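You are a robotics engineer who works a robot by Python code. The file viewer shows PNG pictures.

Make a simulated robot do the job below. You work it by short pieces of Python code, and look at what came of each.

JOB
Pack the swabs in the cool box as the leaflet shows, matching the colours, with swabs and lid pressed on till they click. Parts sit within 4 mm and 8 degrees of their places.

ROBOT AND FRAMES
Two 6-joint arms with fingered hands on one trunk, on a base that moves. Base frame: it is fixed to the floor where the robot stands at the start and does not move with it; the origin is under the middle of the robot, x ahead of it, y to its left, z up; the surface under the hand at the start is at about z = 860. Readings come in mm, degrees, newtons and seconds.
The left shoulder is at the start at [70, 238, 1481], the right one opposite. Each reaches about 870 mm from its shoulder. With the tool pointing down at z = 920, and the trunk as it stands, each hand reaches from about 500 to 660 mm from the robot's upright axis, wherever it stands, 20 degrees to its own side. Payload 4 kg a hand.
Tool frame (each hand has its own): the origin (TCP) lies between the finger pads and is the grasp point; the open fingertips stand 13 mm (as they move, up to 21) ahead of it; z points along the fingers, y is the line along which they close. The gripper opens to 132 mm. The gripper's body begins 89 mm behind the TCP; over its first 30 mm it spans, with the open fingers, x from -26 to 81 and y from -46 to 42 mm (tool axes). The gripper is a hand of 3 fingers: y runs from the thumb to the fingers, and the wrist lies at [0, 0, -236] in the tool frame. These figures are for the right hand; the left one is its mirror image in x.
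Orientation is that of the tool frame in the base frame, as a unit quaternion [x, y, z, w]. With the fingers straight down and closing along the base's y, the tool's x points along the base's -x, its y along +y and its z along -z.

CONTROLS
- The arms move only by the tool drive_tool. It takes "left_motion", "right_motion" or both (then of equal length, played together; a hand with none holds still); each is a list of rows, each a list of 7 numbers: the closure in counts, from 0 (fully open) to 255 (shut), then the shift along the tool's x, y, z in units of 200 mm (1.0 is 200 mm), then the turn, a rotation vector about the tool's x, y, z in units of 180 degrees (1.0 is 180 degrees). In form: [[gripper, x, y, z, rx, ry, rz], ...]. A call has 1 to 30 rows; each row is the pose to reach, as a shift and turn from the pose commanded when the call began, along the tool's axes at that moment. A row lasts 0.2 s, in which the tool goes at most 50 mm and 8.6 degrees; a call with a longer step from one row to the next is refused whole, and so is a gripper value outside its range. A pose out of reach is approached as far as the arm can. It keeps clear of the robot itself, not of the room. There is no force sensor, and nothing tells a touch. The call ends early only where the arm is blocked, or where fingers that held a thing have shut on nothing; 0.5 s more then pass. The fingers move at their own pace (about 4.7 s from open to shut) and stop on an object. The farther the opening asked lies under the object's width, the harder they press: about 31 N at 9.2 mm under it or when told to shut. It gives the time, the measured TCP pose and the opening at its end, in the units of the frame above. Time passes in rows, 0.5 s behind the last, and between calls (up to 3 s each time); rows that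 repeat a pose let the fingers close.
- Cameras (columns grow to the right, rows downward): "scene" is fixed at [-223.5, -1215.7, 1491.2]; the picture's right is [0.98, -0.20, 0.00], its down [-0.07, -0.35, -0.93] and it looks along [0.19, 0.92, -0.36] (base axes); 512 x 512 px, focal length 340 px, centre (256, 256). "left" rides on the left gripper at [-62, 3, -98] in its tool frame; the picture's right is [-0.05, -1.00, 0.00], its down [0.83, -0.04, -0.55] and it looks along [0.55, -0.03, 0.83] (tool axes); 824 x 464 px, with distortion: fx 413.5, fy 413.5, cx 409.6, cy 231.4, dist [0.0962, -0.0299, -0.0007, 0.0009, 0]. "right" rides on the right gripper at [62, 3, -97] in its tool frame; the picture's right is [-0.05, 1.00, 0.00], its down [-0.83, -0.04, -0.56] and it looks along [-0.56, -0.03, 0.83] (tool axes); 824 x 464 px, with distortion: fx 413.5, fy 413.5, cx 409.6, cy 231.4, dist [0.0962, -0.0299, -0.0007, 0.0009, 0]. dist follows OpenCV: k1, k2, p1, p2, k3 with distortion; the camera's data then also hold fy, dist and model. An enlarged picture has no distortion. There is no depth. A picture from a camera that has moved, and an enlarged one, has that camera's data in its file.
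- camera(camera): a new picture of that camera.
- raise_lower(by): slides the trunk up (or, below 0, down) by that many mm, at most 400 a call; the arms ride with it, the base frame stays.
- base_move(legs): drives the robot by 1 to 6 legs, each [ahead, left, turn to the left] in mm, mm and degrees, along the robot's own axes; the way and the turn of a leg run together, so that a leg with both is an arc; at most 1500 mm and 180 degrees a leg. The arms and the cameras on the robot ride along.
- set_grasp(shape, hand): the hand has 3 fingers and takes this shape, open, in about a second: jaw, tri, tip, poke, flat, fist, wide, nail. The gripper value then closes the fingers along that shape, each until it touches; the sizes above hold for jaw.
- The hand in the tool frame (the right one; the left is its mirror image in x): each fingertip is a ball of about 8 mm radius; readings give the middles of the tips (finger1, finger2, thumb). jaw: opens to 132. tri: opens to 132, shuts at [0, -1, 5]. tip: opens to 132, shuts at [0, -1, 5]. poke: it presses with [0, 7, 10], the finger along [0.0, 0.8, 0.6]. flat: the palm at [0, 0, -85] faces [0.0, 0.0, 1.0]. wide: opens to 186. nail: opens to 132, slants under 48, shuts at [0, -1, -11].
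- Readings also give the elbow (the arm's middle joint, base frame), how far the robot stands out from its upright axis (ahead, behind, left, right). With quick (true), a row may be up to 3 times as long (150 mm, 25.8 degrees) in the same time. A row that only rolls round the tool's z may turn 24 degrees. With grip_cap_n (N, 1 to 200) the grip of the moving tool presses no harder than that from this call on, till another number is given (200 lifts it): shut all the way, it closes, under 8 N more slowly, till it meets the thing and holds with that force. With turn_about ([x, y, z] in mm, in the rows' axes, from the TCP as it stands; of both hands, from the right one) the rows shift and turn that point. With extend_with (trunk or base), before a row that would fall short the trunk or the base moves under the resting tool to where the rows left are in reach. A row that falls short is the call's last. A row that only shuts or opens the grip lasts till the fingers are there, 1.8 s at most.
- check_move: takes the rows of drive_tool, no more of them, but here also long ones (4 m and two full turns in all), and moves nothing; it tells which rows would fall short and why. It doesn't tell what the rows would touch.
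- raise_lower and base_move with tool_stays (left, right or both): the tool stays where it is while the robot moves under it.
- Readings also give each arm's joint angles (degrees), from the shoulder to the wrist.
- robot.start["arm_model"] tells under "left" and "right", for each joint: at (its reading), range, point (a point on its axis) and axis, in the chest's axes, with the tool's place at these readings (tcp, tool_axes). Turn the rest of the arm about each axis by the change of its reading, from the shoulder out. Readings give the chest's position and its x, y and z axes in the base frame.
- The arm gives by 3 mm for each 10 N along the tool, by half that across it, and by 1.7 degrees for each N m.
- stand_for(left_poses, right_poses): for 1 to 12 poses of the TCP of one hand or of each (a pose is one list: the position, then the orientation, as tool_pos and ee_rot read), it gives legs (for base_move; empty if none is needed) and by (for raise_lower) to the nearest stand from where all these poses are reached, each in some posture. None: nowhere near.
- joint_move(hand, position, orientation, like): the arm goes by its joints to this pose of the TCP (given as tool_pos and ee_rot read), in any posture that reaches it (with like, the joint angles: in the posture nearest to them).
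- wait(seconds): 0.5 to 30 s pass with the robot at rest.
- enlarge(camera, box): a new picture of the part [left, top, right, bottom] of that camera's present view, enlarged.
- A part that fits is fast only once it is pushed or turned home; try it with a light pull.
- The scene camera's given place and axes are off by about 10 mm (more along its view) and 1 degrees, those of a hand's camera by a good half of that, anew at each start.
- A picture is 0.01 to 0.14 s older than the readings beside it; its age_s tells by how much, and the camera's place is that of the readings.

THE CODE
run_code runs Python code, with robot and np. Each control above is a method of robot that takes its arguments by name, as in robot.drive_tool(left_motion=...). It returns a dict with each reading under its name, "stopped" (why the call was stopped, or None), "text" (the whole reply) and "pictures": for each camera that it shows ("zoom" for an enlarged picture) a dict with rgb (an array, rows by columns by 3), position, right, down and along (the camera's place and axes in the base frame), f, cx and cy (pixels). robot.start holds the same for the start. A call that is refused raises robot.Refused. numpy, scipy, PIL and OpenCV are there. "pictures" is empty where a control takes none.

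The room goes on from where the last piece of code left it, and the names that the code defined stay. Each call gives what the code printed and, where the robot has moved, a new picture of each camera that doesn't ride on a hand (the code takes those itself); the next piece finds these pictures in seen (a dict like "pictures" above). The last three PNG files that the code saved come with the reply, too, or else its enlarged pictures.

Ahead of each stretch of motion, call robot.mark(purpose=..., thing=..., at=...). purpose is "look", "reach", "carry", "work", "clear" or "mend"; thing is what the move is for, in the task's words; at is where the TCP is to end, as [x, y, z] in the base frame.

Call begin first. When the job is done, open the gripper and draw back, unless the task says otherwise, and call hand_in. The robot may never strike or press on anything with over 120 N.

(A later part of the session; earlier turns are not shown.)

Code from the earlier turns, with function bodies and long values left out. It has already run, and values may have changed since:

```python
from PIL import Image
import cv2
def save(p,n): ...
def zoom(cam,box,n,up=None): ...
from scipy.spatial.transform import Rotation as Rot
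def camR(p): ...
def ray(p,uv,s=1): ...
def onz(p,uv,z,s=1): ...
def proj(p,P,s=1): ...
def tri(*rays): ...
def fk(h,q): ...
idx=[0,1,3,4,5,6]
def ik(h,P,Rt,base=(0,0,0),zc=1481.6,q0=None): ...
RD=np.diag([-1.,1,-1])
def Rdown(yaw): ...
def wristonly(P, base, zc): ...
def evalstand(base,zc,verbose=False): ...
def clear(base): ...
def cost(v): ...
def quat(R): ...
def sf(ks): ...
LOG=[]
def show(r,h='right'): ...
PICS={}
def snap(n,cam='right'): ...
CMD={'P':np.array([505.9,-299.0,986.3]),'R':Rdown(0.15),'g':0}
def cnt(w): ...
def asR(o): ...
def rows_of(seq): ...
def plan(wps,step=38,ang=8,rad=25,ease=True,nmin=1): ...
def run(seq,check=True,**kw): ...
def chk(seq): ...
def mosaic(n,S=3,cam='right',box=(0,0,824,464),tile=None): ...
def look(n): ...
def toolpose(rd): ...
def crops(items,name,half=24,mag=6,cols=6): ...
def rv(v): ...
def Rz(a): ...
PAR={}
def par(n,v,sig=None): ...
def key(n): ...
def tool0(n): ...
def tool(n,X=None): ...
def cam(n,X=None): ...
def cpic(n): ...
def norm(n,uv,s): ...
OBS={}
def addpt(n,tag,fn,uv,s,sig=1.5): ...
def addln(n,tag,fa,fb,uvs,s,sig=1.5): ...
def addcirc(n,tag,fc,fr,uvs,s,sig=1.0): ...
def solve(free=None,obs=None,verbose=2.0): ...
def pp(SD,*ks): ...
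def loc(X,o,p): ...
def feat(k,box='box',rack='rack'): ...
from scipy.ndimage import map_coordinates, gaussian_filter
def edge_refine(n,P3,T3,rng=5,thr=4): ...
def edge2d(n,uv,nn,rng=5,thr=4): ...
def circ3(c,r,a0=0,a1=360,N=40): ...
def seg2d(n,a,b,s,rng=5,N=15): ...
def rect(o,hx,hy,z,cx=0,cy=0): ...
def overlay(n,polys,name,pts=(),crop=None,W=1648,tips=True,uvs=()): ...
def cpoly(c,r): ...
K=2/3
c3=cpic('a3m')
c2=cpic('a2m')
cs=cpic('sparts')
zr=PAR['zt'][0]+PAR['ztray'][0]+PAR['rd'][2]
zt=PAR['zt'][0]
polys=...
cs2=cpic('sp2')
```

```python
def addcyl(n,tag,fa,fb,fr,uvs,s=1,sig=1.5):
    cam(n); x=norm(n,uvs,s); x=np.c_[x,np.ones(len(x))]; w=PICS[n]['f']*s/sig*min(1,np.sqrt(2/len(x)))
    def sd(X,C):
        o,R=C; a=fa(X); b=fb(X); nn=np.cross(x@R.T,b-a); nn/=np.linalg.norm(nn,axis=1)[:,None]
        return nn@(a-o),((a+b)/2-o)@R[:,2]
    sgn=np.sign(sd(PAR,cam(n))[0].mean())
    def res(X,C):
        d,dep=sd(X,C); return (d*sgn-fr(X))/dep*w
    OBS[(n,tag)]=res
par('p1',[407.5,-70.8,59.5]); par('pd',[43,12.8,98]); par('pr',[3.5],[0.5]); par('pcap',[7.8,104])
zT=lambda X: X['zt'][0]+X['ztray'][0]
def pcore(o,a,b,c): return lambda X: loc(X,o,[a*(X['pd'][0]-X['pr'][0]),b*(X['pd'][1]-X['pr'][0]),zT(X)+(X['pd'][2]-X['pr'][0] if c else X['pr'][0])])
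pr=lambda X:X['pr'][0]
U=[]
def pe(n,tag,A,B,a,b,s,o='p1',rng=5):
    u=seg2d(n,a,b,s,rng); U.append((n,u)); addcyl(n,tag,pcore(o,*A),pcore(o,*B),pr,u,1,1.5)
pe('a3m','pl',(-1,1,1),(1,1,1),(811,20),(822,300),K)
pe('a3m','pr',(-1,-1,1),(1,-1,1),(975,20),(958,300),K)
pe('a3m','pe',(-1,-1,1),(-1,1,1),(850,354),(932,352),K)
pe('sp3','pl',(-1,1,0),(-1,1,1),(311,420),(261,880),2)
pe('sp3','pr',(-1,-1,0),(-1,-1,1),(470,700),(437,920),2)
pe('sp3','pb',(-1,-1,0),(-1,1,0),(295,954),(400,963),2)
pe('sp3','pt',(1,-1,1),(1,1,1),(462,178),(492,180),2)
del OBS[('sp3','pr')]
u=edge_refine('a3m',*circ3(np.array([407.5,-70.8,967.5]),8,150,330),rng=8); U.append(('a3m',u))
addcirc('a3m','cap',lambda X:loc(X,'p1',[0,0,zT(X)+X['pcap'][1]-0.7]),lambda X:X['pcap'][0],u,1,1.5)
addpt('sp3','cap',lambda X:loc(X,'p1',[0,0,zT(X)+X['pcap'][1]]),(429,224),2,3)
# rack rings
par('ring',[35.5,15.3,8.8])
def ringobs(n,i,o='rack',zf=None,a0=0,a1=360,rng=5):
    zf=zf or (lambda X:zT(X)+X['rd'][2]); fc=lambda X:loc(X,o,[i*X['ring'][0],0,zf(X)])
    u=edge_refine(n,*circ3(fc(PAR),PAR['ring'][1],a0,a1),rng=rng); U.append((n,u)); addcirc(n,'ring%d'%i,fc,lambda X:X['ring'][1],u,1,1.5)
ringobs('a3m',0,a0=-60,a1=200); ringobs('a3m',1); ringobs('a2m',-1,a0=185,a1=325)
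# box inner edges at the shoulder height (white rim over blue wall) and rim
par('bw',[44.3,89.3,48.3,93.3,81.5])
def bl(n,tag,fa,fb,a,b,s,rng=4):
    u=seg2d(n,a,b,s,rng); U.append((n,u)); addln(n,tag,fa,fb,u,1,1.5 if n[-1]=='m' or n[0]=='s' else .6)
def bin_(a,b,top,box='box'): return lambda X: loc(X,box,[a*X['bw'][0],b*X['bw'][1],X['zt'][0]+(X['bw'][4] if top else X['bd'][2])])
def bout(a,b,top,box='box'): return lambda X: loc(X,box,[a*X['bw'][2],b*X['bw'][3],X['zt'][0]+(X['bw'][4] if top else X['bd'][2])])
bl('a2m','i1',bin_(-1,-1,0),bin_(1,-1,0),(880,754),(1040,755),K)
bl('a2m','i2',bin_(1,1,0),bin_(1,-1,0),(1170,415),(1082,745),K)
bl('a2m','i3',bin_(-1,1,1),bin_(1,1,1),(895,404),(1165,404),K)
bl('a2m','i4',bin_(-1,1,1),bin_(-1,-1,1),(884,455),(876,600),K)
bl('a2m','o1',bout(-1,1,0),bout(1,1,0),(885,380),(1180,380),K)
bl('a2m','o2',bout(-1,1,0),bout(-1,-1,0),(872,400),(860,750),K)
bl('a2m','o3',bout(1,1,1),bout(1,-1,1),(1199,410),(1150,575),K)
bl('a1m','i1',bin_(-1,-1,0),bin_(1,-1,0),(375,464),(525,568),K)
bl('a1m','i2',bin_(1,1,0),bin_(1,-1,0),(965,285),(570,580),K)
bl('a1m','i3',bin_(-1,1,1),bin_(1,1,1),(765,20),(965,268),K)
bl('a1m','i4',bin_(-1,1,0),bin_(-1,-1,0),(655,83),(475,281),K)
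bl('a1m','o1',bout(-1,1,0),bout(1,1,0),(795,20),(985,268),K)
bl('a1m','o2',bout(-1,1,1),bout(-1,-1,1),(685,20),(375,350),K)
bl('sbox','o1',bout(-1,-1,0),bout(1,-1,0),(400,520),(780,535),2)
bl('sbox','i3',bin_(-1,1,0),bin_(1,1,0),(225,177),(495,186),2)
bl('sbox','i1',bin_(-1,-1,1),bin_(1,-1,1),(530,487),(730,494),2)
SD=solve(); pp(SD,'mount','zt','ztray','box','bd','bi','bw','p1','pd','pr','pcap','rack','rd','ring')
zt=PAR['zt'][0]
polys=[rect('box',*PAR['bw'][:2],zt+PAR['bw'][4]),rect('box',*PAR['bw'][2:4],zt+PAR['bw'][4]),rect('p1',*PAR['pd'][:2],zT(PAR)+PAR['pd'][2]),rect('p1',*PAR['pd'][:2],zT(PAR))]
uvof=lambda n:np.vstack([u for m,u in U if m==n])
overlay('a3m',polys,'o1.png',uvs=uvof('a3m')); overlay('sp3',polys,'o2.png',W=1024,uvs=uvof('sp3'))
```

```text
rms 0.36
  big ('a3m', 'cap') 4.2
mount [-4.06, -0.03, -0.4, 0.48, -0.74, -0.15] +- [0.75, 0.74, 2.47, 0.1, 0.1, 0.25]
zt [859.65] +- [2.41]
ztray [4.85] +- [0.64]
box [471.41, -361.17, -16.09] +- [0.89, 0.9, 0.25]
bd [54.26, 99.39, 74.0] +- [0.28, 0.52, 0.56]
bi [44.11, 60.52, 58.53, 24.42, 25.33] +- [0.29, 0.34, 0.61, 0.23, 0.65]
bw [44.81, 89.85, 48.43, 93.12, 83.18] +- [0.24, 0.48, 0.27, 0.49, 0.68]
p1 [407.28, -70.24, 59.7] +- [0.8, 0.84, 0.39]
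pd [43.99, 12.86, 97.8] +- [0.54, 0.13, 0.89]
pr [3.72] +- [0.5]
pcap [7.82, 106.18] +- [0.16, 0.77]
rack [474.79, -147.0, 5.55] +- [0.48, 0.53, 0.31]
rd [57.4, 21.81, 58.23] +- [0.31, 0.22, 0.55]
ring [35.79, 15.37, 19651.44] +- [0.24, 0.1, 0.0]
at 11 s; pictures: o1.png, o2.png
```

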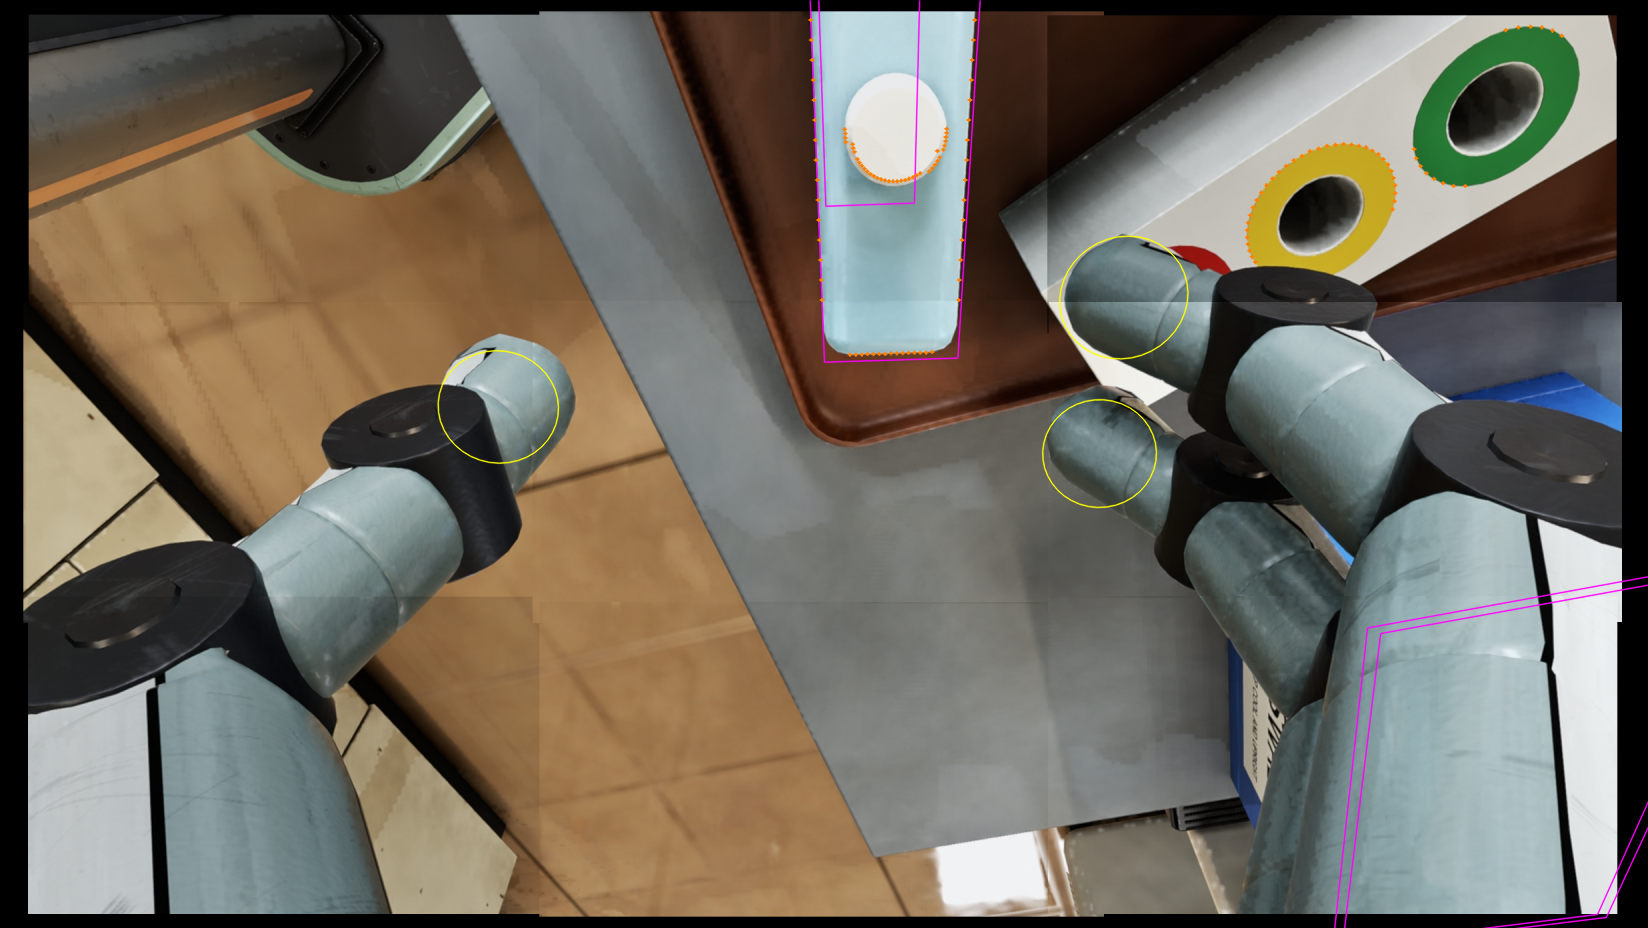

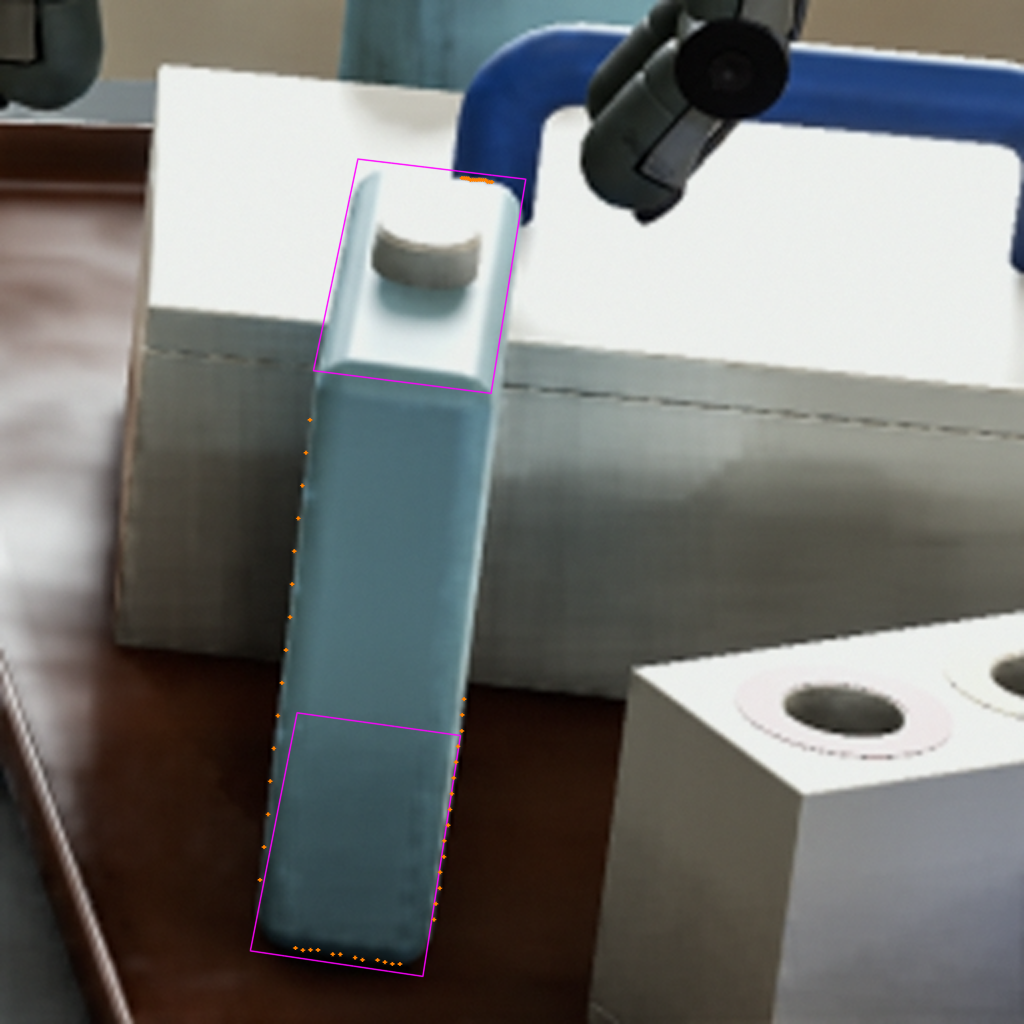

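```python
PAR['ring']=PAR['ring'][:2]
u=edge_refine('a3m',*circ3(onz(c3,(895.5,128),969,K),8.0,0,360),rng=3); del OBS[('a3m','cap')]
addcirc('a3m','cap',lambda X:loc(X,'p1',[0,0,zT(X)+X['pcap'][1]-1]),lambda X:X['pcap'][0],np.array([(845,130),(946.5,130),(895,73),(895,186)])/K,1,1.5)
SD=solve(); pp(SD,'p1','pd','pcap')
def ypr(R): return Rot.from_matrix(R@RD.T).as_euler('ZYX',degrees=True)
def tilt(R): return np.round(np.degrees(R[:2,2]),2).tolist()
for n in ['a1','a2','a3']:
    P,R=tool(n); c=PICS[n]['read']['cmd']; print(n,P-c[0],np.round(np.degrees(Rot.from_matrix(R@c[1].T).as_rotvec()),2).tolist())
def offs(n):
    P,R=tool(n); c=PICS[key(n)]['read']['cmd']; return P-c[0],np.degrees(Rot.from_matrix(R@c[1].T).as_rotvec())
o,_=offs('a3'); G=np.r_[PAR['p1'][:2],zT(PAR)+PAR['pd'][2]-5.5]; yw=PAR['p1'][2]-180-0.25
robot.mark(purpose='reach',thing='first ice pack',at=G.tolist())
seq=plan([(G-o+[0,0,28],yw,52),(G-o,yw,42,14)],step=20,rad=15)
r=run(seq); look('a4'); PICS['sp4']=dict(zoom('scene',[338,250,388,300],'z3c.png',2))
```

```text
rms 0.34
  big ('a3m', 'cap') 3.1
p1 [407.0, -70.44, 59.86] +- [0.8, 0.83, 0.39]
pd [43.38, 12.82, 98.34] +- [0.51, 0.13, 0.88]
pcap [8.16, 106.12] +- [0.12, 0.75]
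a1 [-1.7 -0.2  0.2] [0.05, 0.17, 0.28]
a2 [-1.2  2.   2.8] [-0.04, 0.23, 0.32]
a3 [-2.5  0.7  2.6] [0.14, -0.0, 0.27]
t 12.8 stop None pos [406.0, -68.7, 956.9] yaw/p/r [-120.16, 0.11, 0.2] w 42.0 q [-16.0, 22.0, 0.0, 113.8, 21.4, -96.1, 46.0] tips [[12.6, 28.6, 4.7], [-11.6, 28.6, 5.2], [-0.1, -29.8, 3.7]] chest [39.4, 208.0, 1480.6] base [36.8, 206.8, 6.9]
  rows 5 cmd [409.5 -71.1 954.7] read-cmd [-3.5  2.4  2.2]
at 13 s; pictures: scene, a4.png, z3c.png
```

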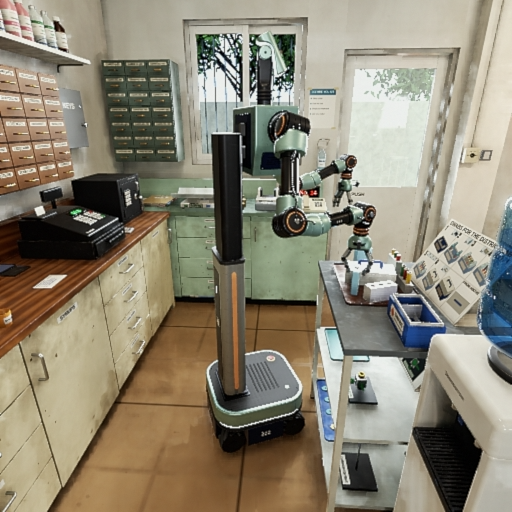

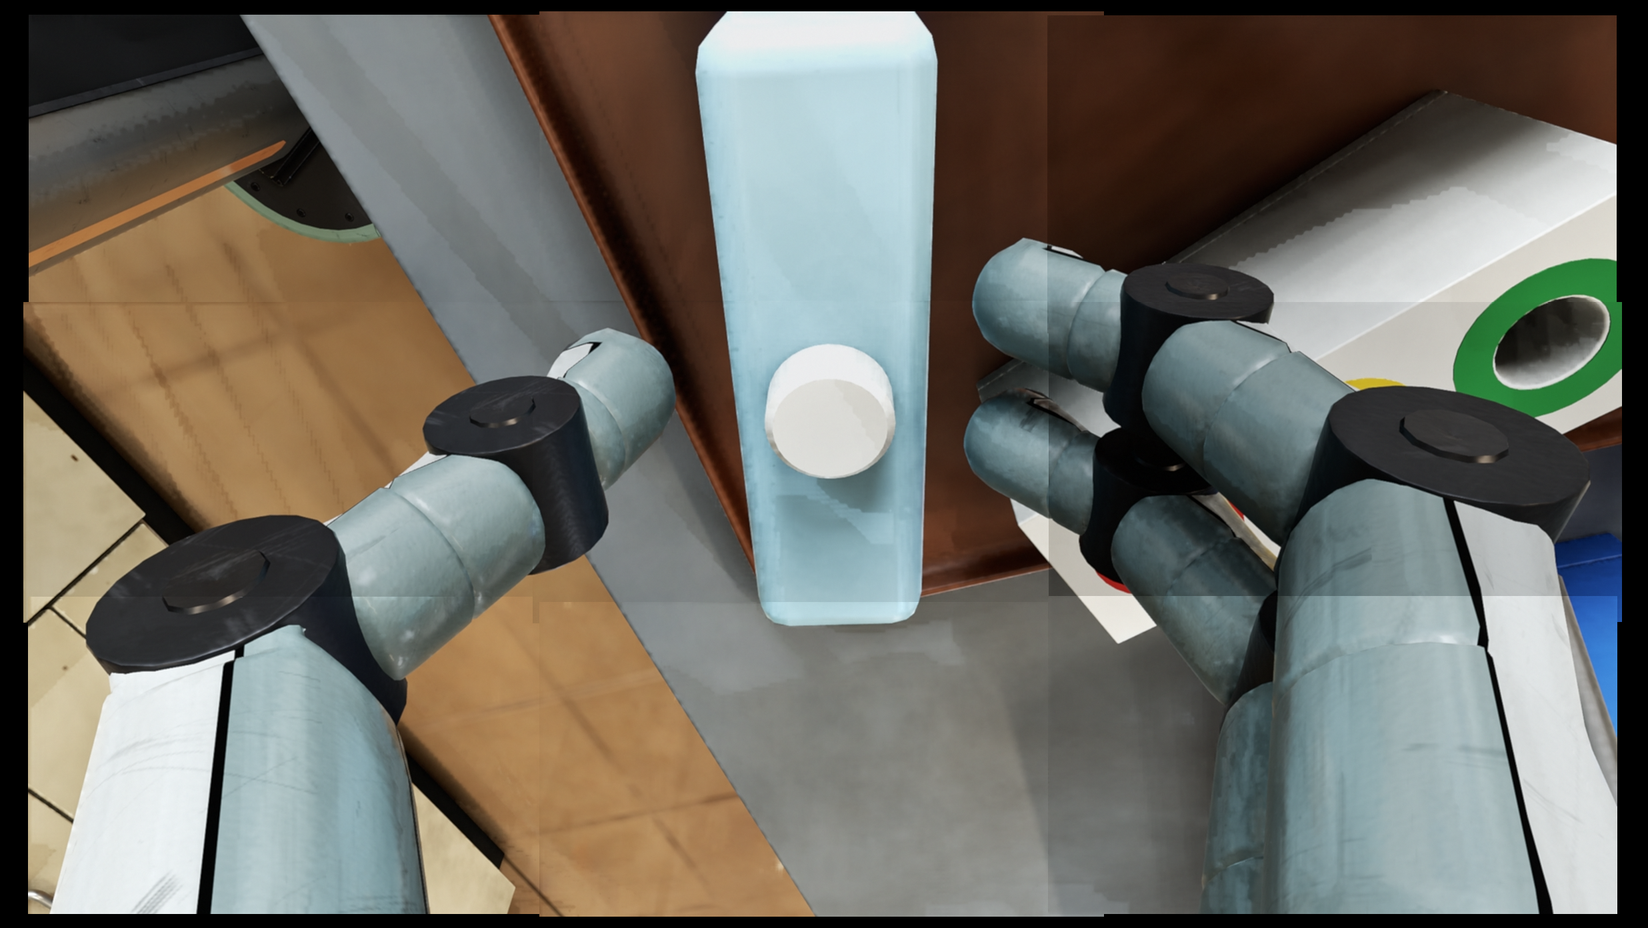

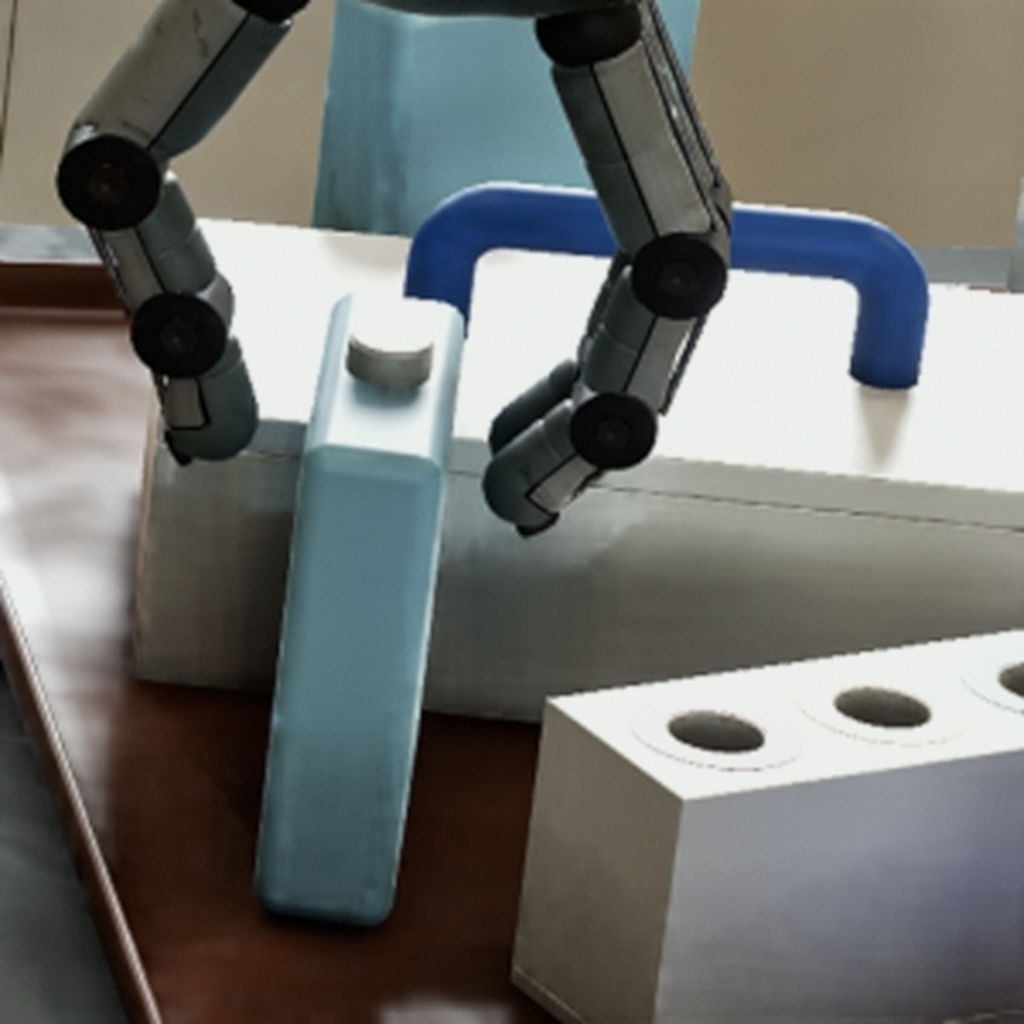

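```python
pe('a4m','pl',(-1,1,1),(1,1,1),(699,100),(757,590),K)
pe('a4m','pr',(-1,-1,1),(1,-1,1),(937,90),(922,590),K)
pe('a4m','pe',(-1,-1,1),(-1,1,1),(795,625),(890,623),K)
addpt('a4m','cap',lambda X:loc(X,'p1',[0,0,zT(X)+X['pcap'][1]]),(830,429),K,1.5)
for k,uv in {'kb++':(1438,88),'kt--':(1118,643),'kb-+':(976,384),'bo++':(1611,533)}.items(): addpt('a4m',k,feat(k),uv,K,2)
ringobs('a4m',1,rng=8)
SD=solve(); pp(SD,'mount','zt','box','p1','pd','pcap','rack','rd','ring','pose_a4')
P,R=tool('a4'); print('pack top in tool',R.T@(np.r_[PAR['p1'][:2],zT(PAR)+PAR['pd'][2]]-P))
def hold(w,n=1): return [(CMD['P'].copy(),CMD['R'].copy(),cnt(w))]*n
r=run(hold(10),grip_cap_n=20); look('a5'); PICS['sp5']=dict(zoom('scene',[338,250,388,300],'z3c.png',2))
```

```text
rms 0.9
  big ('sp3', 'cap') 3.0
  big ('a3m', 'cap') 4.0
  big ('a4m', 'cap') 19.0
  big ('a4m', 'kt--') 2.6
  big ('a4m', 'kb-+') 2.4
  big ('a4m', 'ring1') 3.6
mount [-4.08, -0.35, -1.18, 0.48, -0.69, -0.21] +- [0.74, 0.7, 2.47, 0.09, 0.09, 0.23]
zt [859.22] +- [2.43]
box [471.36, -361.69, -16.04] +- [0.87, 0.86, 0.24]
p1 [406.88, -70.43, 59.77] +- [0.73, 0.8, 0.28]
pd [43.37, 12.87, 97.68] +- [0.54, 0.11, 0.86]
pcap [8.26, 104.44] +- [0.15, 1.09]
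rack [474.69, -146.9, 5.51] +- [0.44, 0.5, 0.28]
rd [57.6, 21.91, 59.23] +- [0.28, 0.21, 0.49]
ring [36.0, 15.44] +- [0.21, 0.08]
pose_a4 [-0.31, -0.07, 0.53, 0.05, -0.05, 0.13] +- [0.37, 0.39, 0.44, 0.08, 0.08, 0.09]
pack top in tool [-1.   2.2 -4.3]
t 13.9 stop None pos [405.8, -69.0, 956.4] yaw/p/r [-120.16, 0.11, 0.2] w 24.6 q [-16.1, 22.0, 0.0, 113.8, 21.4, -96.0, 46.0] tips [[12.3, 18.7, 5.1], [-12.2, 19.1, 5.3], [-0.1, -17.8, 3.3]] chest [39.5, 207.7, 1480.6] base [36.8, 206.8, 6.9]
  rows 1 cmd [409.5 -71.1 954.7] read-cmd [-3.7  2.1  1.7]
at 14 s; pictures: scene, a5.png, z3c.png
```

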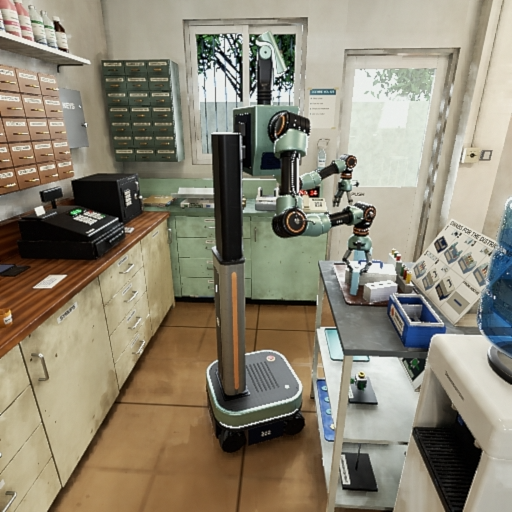

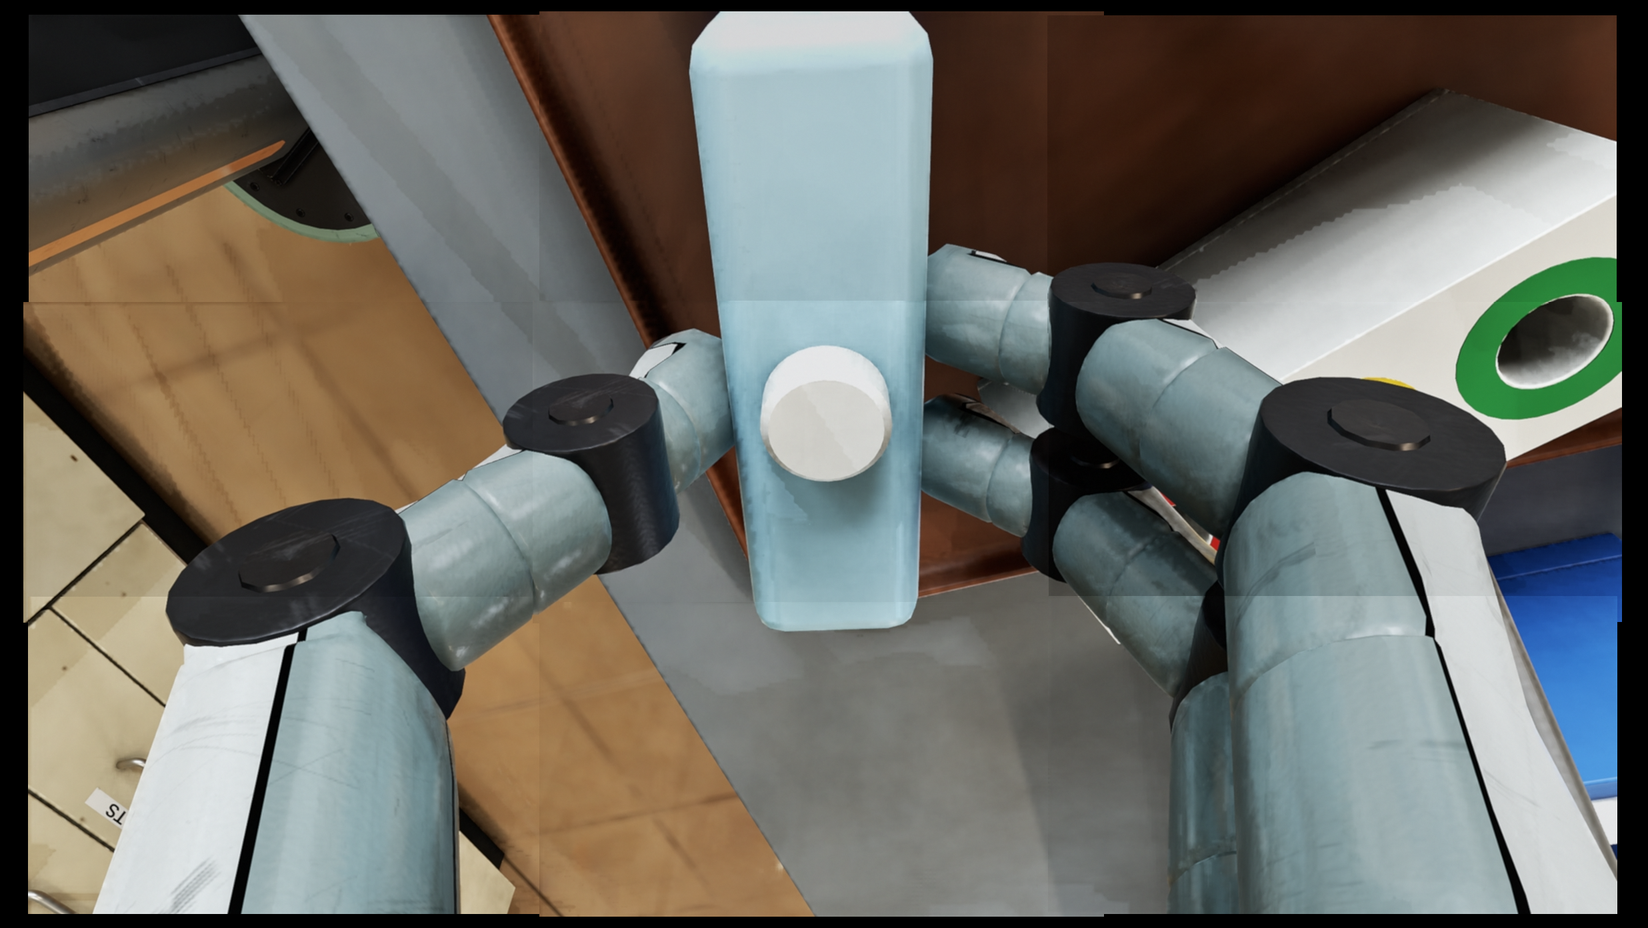

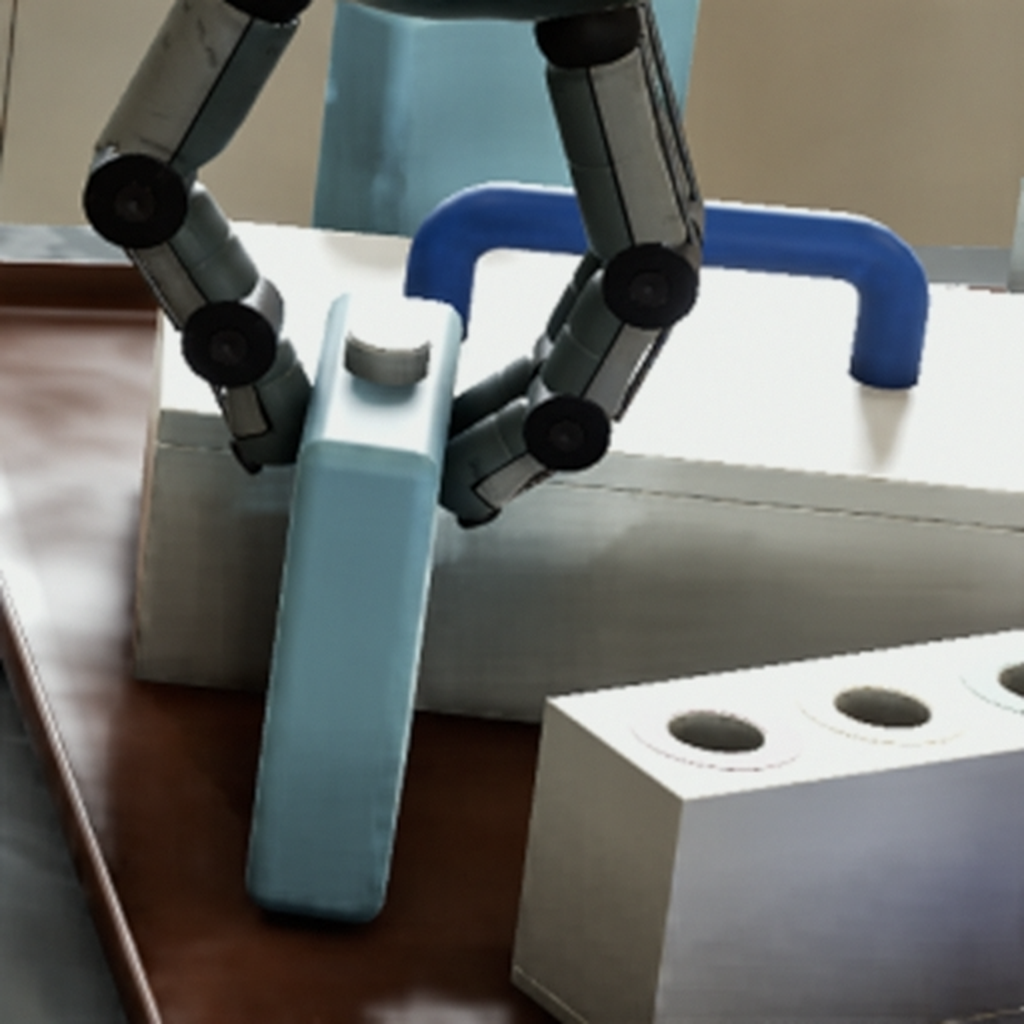

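```python
c3=cpic('a3m'); c4=cpic('a4m')
print('cap',tri(ray(c3,(895.5,134),K),ray(c4,(830,429),K),ray(cpic('sp3'),(429,224),2)))
print('cap',tri(ray(c3,(895.5,134),K),ray(c4,(830,429),K)))
ztop=zT(PAR)+PAR['pd'][2]
polys=[rect('p1',*PAR['pd'][:2],ztop),rect('p1',*(PAR['pd'][:2]-3.7),ztop),rect('p1',*PAR['pd'][:2],zT(PAR)),cpoly(loc(PAR,'p1',[0,0,ztop]),8.2),cpoly(loc(PAR,'p1',[0,0,ztop+7]),8.2),rect('rack',*PAR['rd'][:2],zT(PAR)+PAR['rd'][2]),rect('rack',*PAR['rd'][:2],zT(PAR))]
overlay('a4m',polys,'o1.png'); overlay('a3m',polys,'o2.png',crop=(1000,0,1700,600),W=900); overlay('sp3',polys,'o3.png',W=1024)
```

```text
cap (array([407.7, -68.9, 968. ]), [2.1, 2.1, 0.7])
cap (array([405.6, -73. , 956.8]), [0.5, 0.5])
at 14 s; pictures: o1.png, o2.png, o3.png
```

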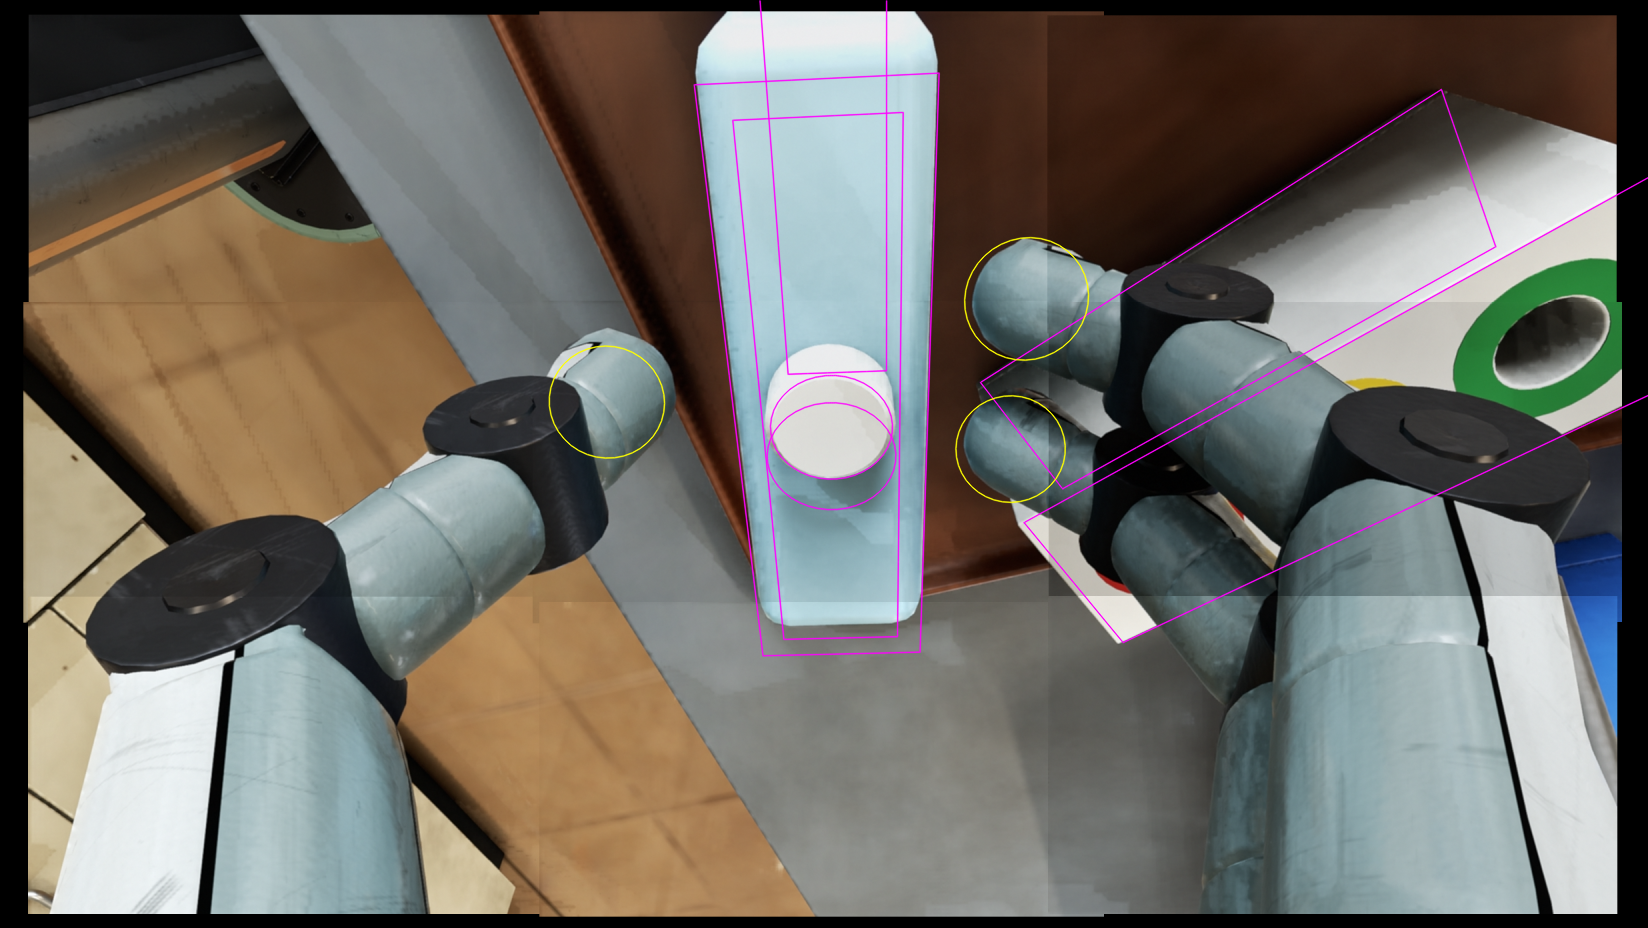

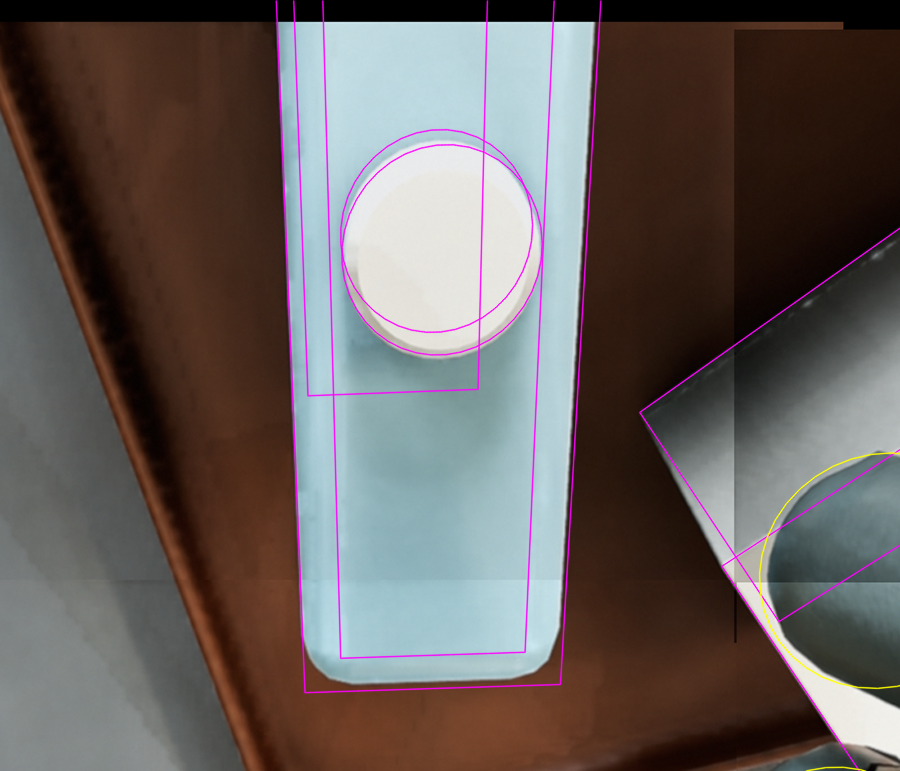

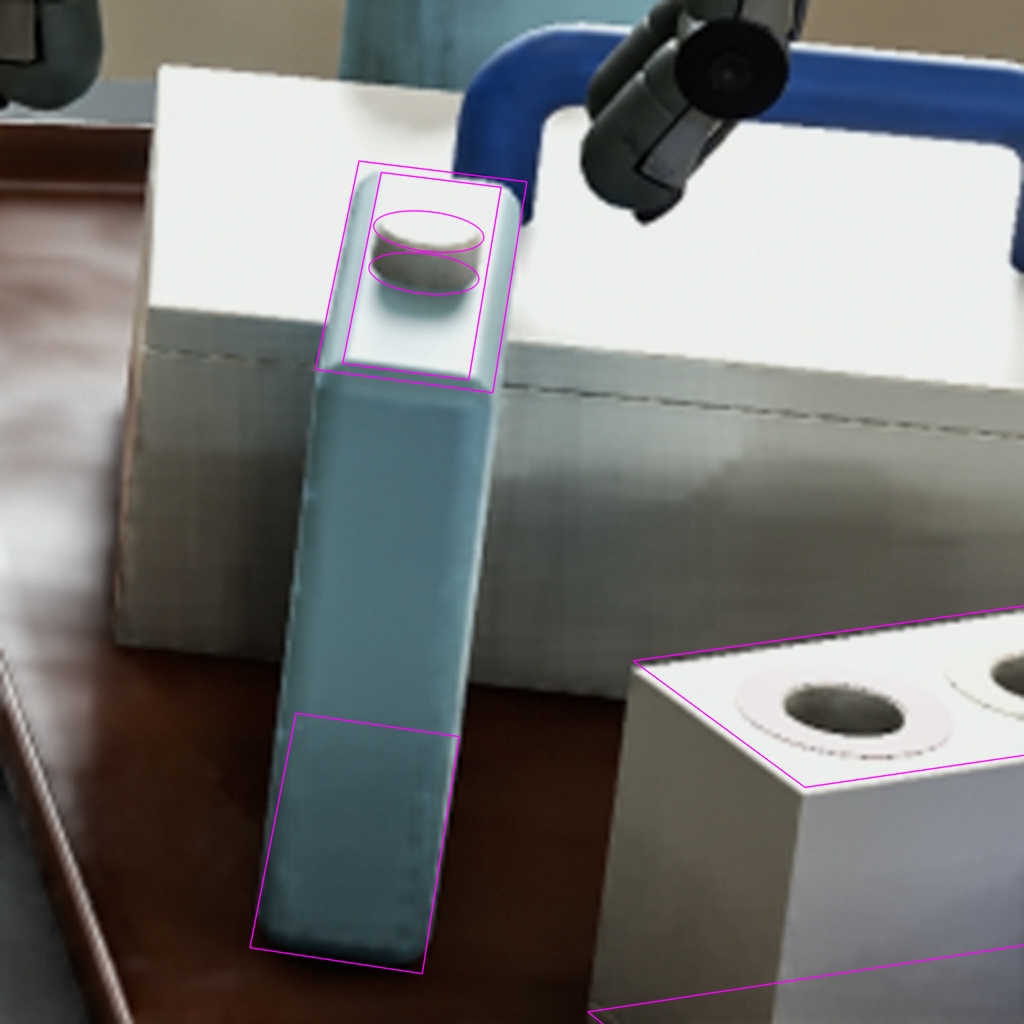

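```python
par('p1b',PAR['p1']+[2.3,3.9,0])
pe('a4m','pl',(-1,1,1),(1,1,1),(699,100),(757,590),K,o='p1b')
pe('a4m','pr',(-1,-1,1),(1,-1,1),(937,90),(922,590),K,o='p1b')
pe('a4m','pe',(-1,-1,1),(-1,1,1),(795,625),(890,623),K,o='p1b')
addpt('a4m','cap',lambda X:loc(X,'p1b',[0,0,zT(X)+X['pcap'][1]]),(830,428),K,1.5)
addpt('a3m','cap',lambda X:loc(X,'p1',[0,0,zT(X)+X['pcap'][1]]),(896,135),K,2)
addcirc('a4m','capb',lambda X:loc(X,'p1b',[0,0,zT(X)+X['pd'][2]]),lambda X:X['pcap'][0],np.array([(829,344)])/K,1,2)
addcirc('a4m','caps',lambda X:loc(X,'p1b',[0,0,zT(X)+X['pcap'][1]-1]),lambda X:X['pcap'][0],np.array([(765.5,425),(894.5,420)])/K,1,2)
pe('a4m','pv1',(1,1,0),(1,1,1),(706,37),(724,15),K,o='p1b')
pe('a4m','pv2',(1,-1,0),(1,-1,1),(930,33),(916,14),K,o='p1b')
pe('sp4','pl',(-1,1,0),(-1,1,1),(298,490),(258,860),2,o='p1b')
pe('sp4','pb',(-1,-1,0),(-1,1,0),(285,917),(365,924),2,o='p1b')
pe('sp4','pt',(1,-1,1),(1,1,1),(412,297),(440,299),2,o='p1b')
addpt('sp4','kt--',feat('kt--'),(683,800),2,2.5); addpt('sp4','kt-+',feat('kt-+'),(548,698),2,2.5); addpt('sp4','kb-+',feat('kb-+'),(511,978),2,2.5)
SD=solve(); ringobs('a4m',1,rng=5); ringobs('a3m',1); SD=solve(); pp(SD,'mount','zt','ztray','box','bd','bi','bw','p1','p1b','pd','pr','pcap','rack','rd','ring','pose_a4')
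ztop=zT(PAR)+PAR['pd'][2]
polys=[rect('p1b',*PAR['pd'][:2],ztop),rect('p1b',*(PAR['pd'][:2]-3.7),ztop),cpoly(loc(PAR,'p1b',[0,0,ztop]),8.2),cpoly(loc(PAR,'p1b',[0,0,ztop+7]),8.2),rect('rack',*PAR['rd'][:2],zT(PAR)+PAR['rd'][2]),rect('rack',*PAR['rd'][:2],zT(PAR))]
overlay('a4m',polys,'o1.png')
```

```text
rms 0.37
  big ('a4m', 'ring1') 4.1
rms 0.34
  big ('a4m', 'ring1') 2.8
mount [-4.0, -0.12, -0.93, 0.52, -0.75, -0.26] +- [0.73, 0.69, 2.45, 0.09, 0.09, 0.23]
zt [859.37] +- [2.42]
ztray [4.36] +- [0.54]
box [471.56, -361.55, -15.97] +- [0.87, 0.84, 0.24]
bd [54.36, 99.63, 74.32] +- [0.25, 0.46, 0.51]
bi [44.2, 60.69, 58.81, 24.47, 25.53] +- [0.28, 0.31, 0.57, 0.23, 0.63]
bw [44.91, 90.09, 48.53, 93.35, 83.55] +- [0.22, 0.43, 0.25, 0.44, 0.64]
p1 [406.23, -70.8, 59.96] +- [0.73, 0.77, 0.38]
p1b [410.75, -65.64, 59.82] +- [0.76, 0.8, 0.27]
pd [42.68, 12.83, 99.25] +- [0.39, 0.1, 0.62]
pr [3.92] +- [0.52]
pcap [7.88, 106.29] +- [0.12, 0.65]
rack [474.57, -146.85, 5.64] +- [0.44, 0.49, 0.27]
rd [57.6, 21.89, 58.91] +- [0.26, 0.18, 0.38]
ring [35.91, 15.47] +- [0.2, 0.08]
pose_a4 [0.34, -0.22, 0.26, 0.01, 0.02, 0.03] +- [0.39, 0.4, 0.4, 0.07, 0.07, 0.07]
at 14 s; pictures: o1.png
```

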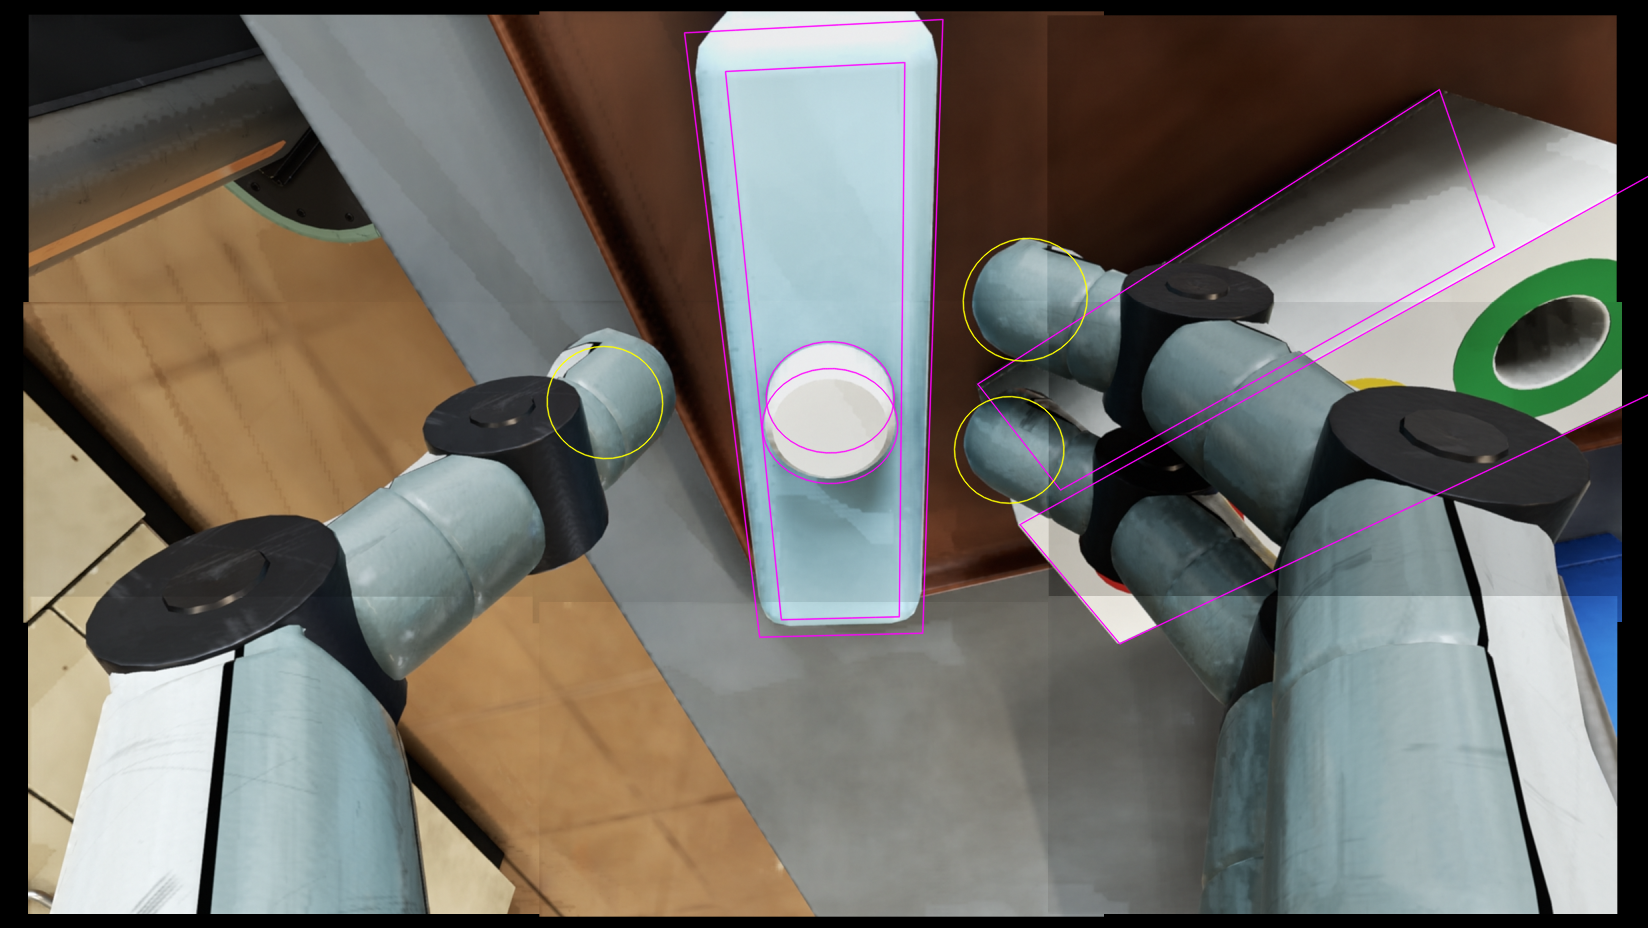

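```python
P,R=tool('a4'); inh=R.T@(np.r_[PAR['p1b'][:2],zT(PAR)]-P); print('pack bottom in tool',inh)
yb=PAR['box'][2]; slot=loc(PAR,'box',[0,-76.1+2,956])
T=slot-Rdown(yb)@(inh+[0,-1.5,0]); print(T)
robot.mark(purpose='carry',thing='first ice pack',at=[float(T[0]),float(T[1]),960.])
seq=plan([(CMD['P']+[0,0,85],CMD['R'],None,25),(T+[1.5,0,0],yb-0.25,None)],rad=22)
chk(seq)
```

```text
pack bottom in tool [ 4.6  2.8 92.9]
[ 455.3 -435.3 1048.9]
CHECK right hand would fall short: row 10, 11, 12, 13, 14, 15, 16, 17, 18 (row 10: the arm can't take that pose from this posture; short by 25.0 mm and 7.0 degrees; another posture of the arm reaches the last pose; with extend_with the robot looks for a place from which the rows are in reach)
right fingertips at the last pose, as now bent (base frame): [[449.0, -412.0, 1045.0], [472.0, -419.0, 1045.0], [451.0, -451.0, 1047.0]]
at 14 s; pictures: scene
```

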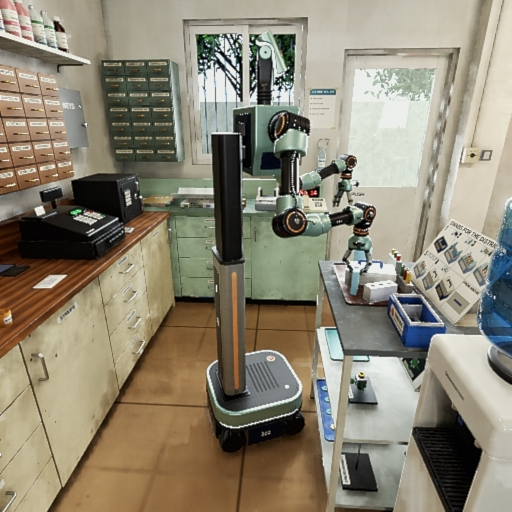

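```python
BASE=(36.8,206.8,7.0)
def track(seq,zc=None):
    q=np.array(LOG[-1]['right_joint angles']); zc=zc or LOG[-1]['chest position'][2]
    for P,R,g in seq:
        x,e,mg=ik('right',P,R,BASE,zc,q); q=np.zeros(7); q[idx]=x; print(P,x,round(e,1))
seq=plan([(CMD['P']+[0,0,80],CMD['R'],None,25),([490,-240,1050],-68,None),(T+[1.5,0,0],yb-0.25,None)],rad=20)
track(seq); chk(seq)
```

```text
[409.5 -71.1 969.7] [-15.4  23.2 116.1  22.6 -98.8  47.5] 0.0
[409.5 -71.1 994.7] [ -14.9   25.7  119.9   25.4 -102.3   50.2] 0.0
[ 409.7  -71.4 1019.7] [ -14.1   28.6  123.3   28.9 -105.5   53.2] 0.0
[ 416.2  -85.1 1035.8] [ -13.2   34.8  123.9   35.2 -105.    52.3] 0.0
[ 428.4 -110.7 1038.3] [ -12.9   42.2  120.9   41.8 -100.5   45.7] 0.0
[ 440.6 -136.4 1040.6] [-12.6  48.4 117.5  47.3 -96.2  37.4] 0.0
[ 452.9 -162.2 1043. ] [-12.1  53.4 113.6  51.8 -92.5  27.9] 0.0
[ 465.2 -187.9 1045.3] [-11.3  57.  109.3  55.4 -89.6  17.3] 0.0
[ 477.5 -213.7 1047.6] [ -9.9  59.4 104.7  58.1 -87.9   5.8] 0.0
[ 487.  -239.9 1049.5] [ -8.8  61.4 100.   60.5 -86.2  -6. ] 0.0
[ 485.  -269.5 1049.8] [-11.6  66.6  96.5  65.5 -81.2 -16.8] 0.0
[ 479.8 -299.7 1049.7] [-15.8  72.2  93.   71.5 -75.3 -27.8] 0.0
[ 474.7 -329.8 1049.5] [-19.9  77.1  89.   77.5 -70.  -39.9] 0.0
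[ 469.6 -359.9 1049.3] [-23.3  80.5  84.3  83.  -66.1 -53. ] 0.0
[ 464.5 -390.1 1049.2] [-24.1  81.3  79.   86.4 -64.9 -66.9] 0.0
[ 459.3 -420.2 1049. ] [-21.4  79.5  72.8  86.6 -66.6 -81.3] 0.0
[ 456.8 -435.3 1048.9] [-19.   78.   69.4  85.6 -68.2 -88.6] 0.0
CHECK every row is in reach
right fingertips at the last pose, as now bent (base frame): [[449.0, -412.0, 1045.0], [472.0, -419.0, 1045.0], [451.0, -451.0, 1047.0]]
at 14 s; pictures: scene
```

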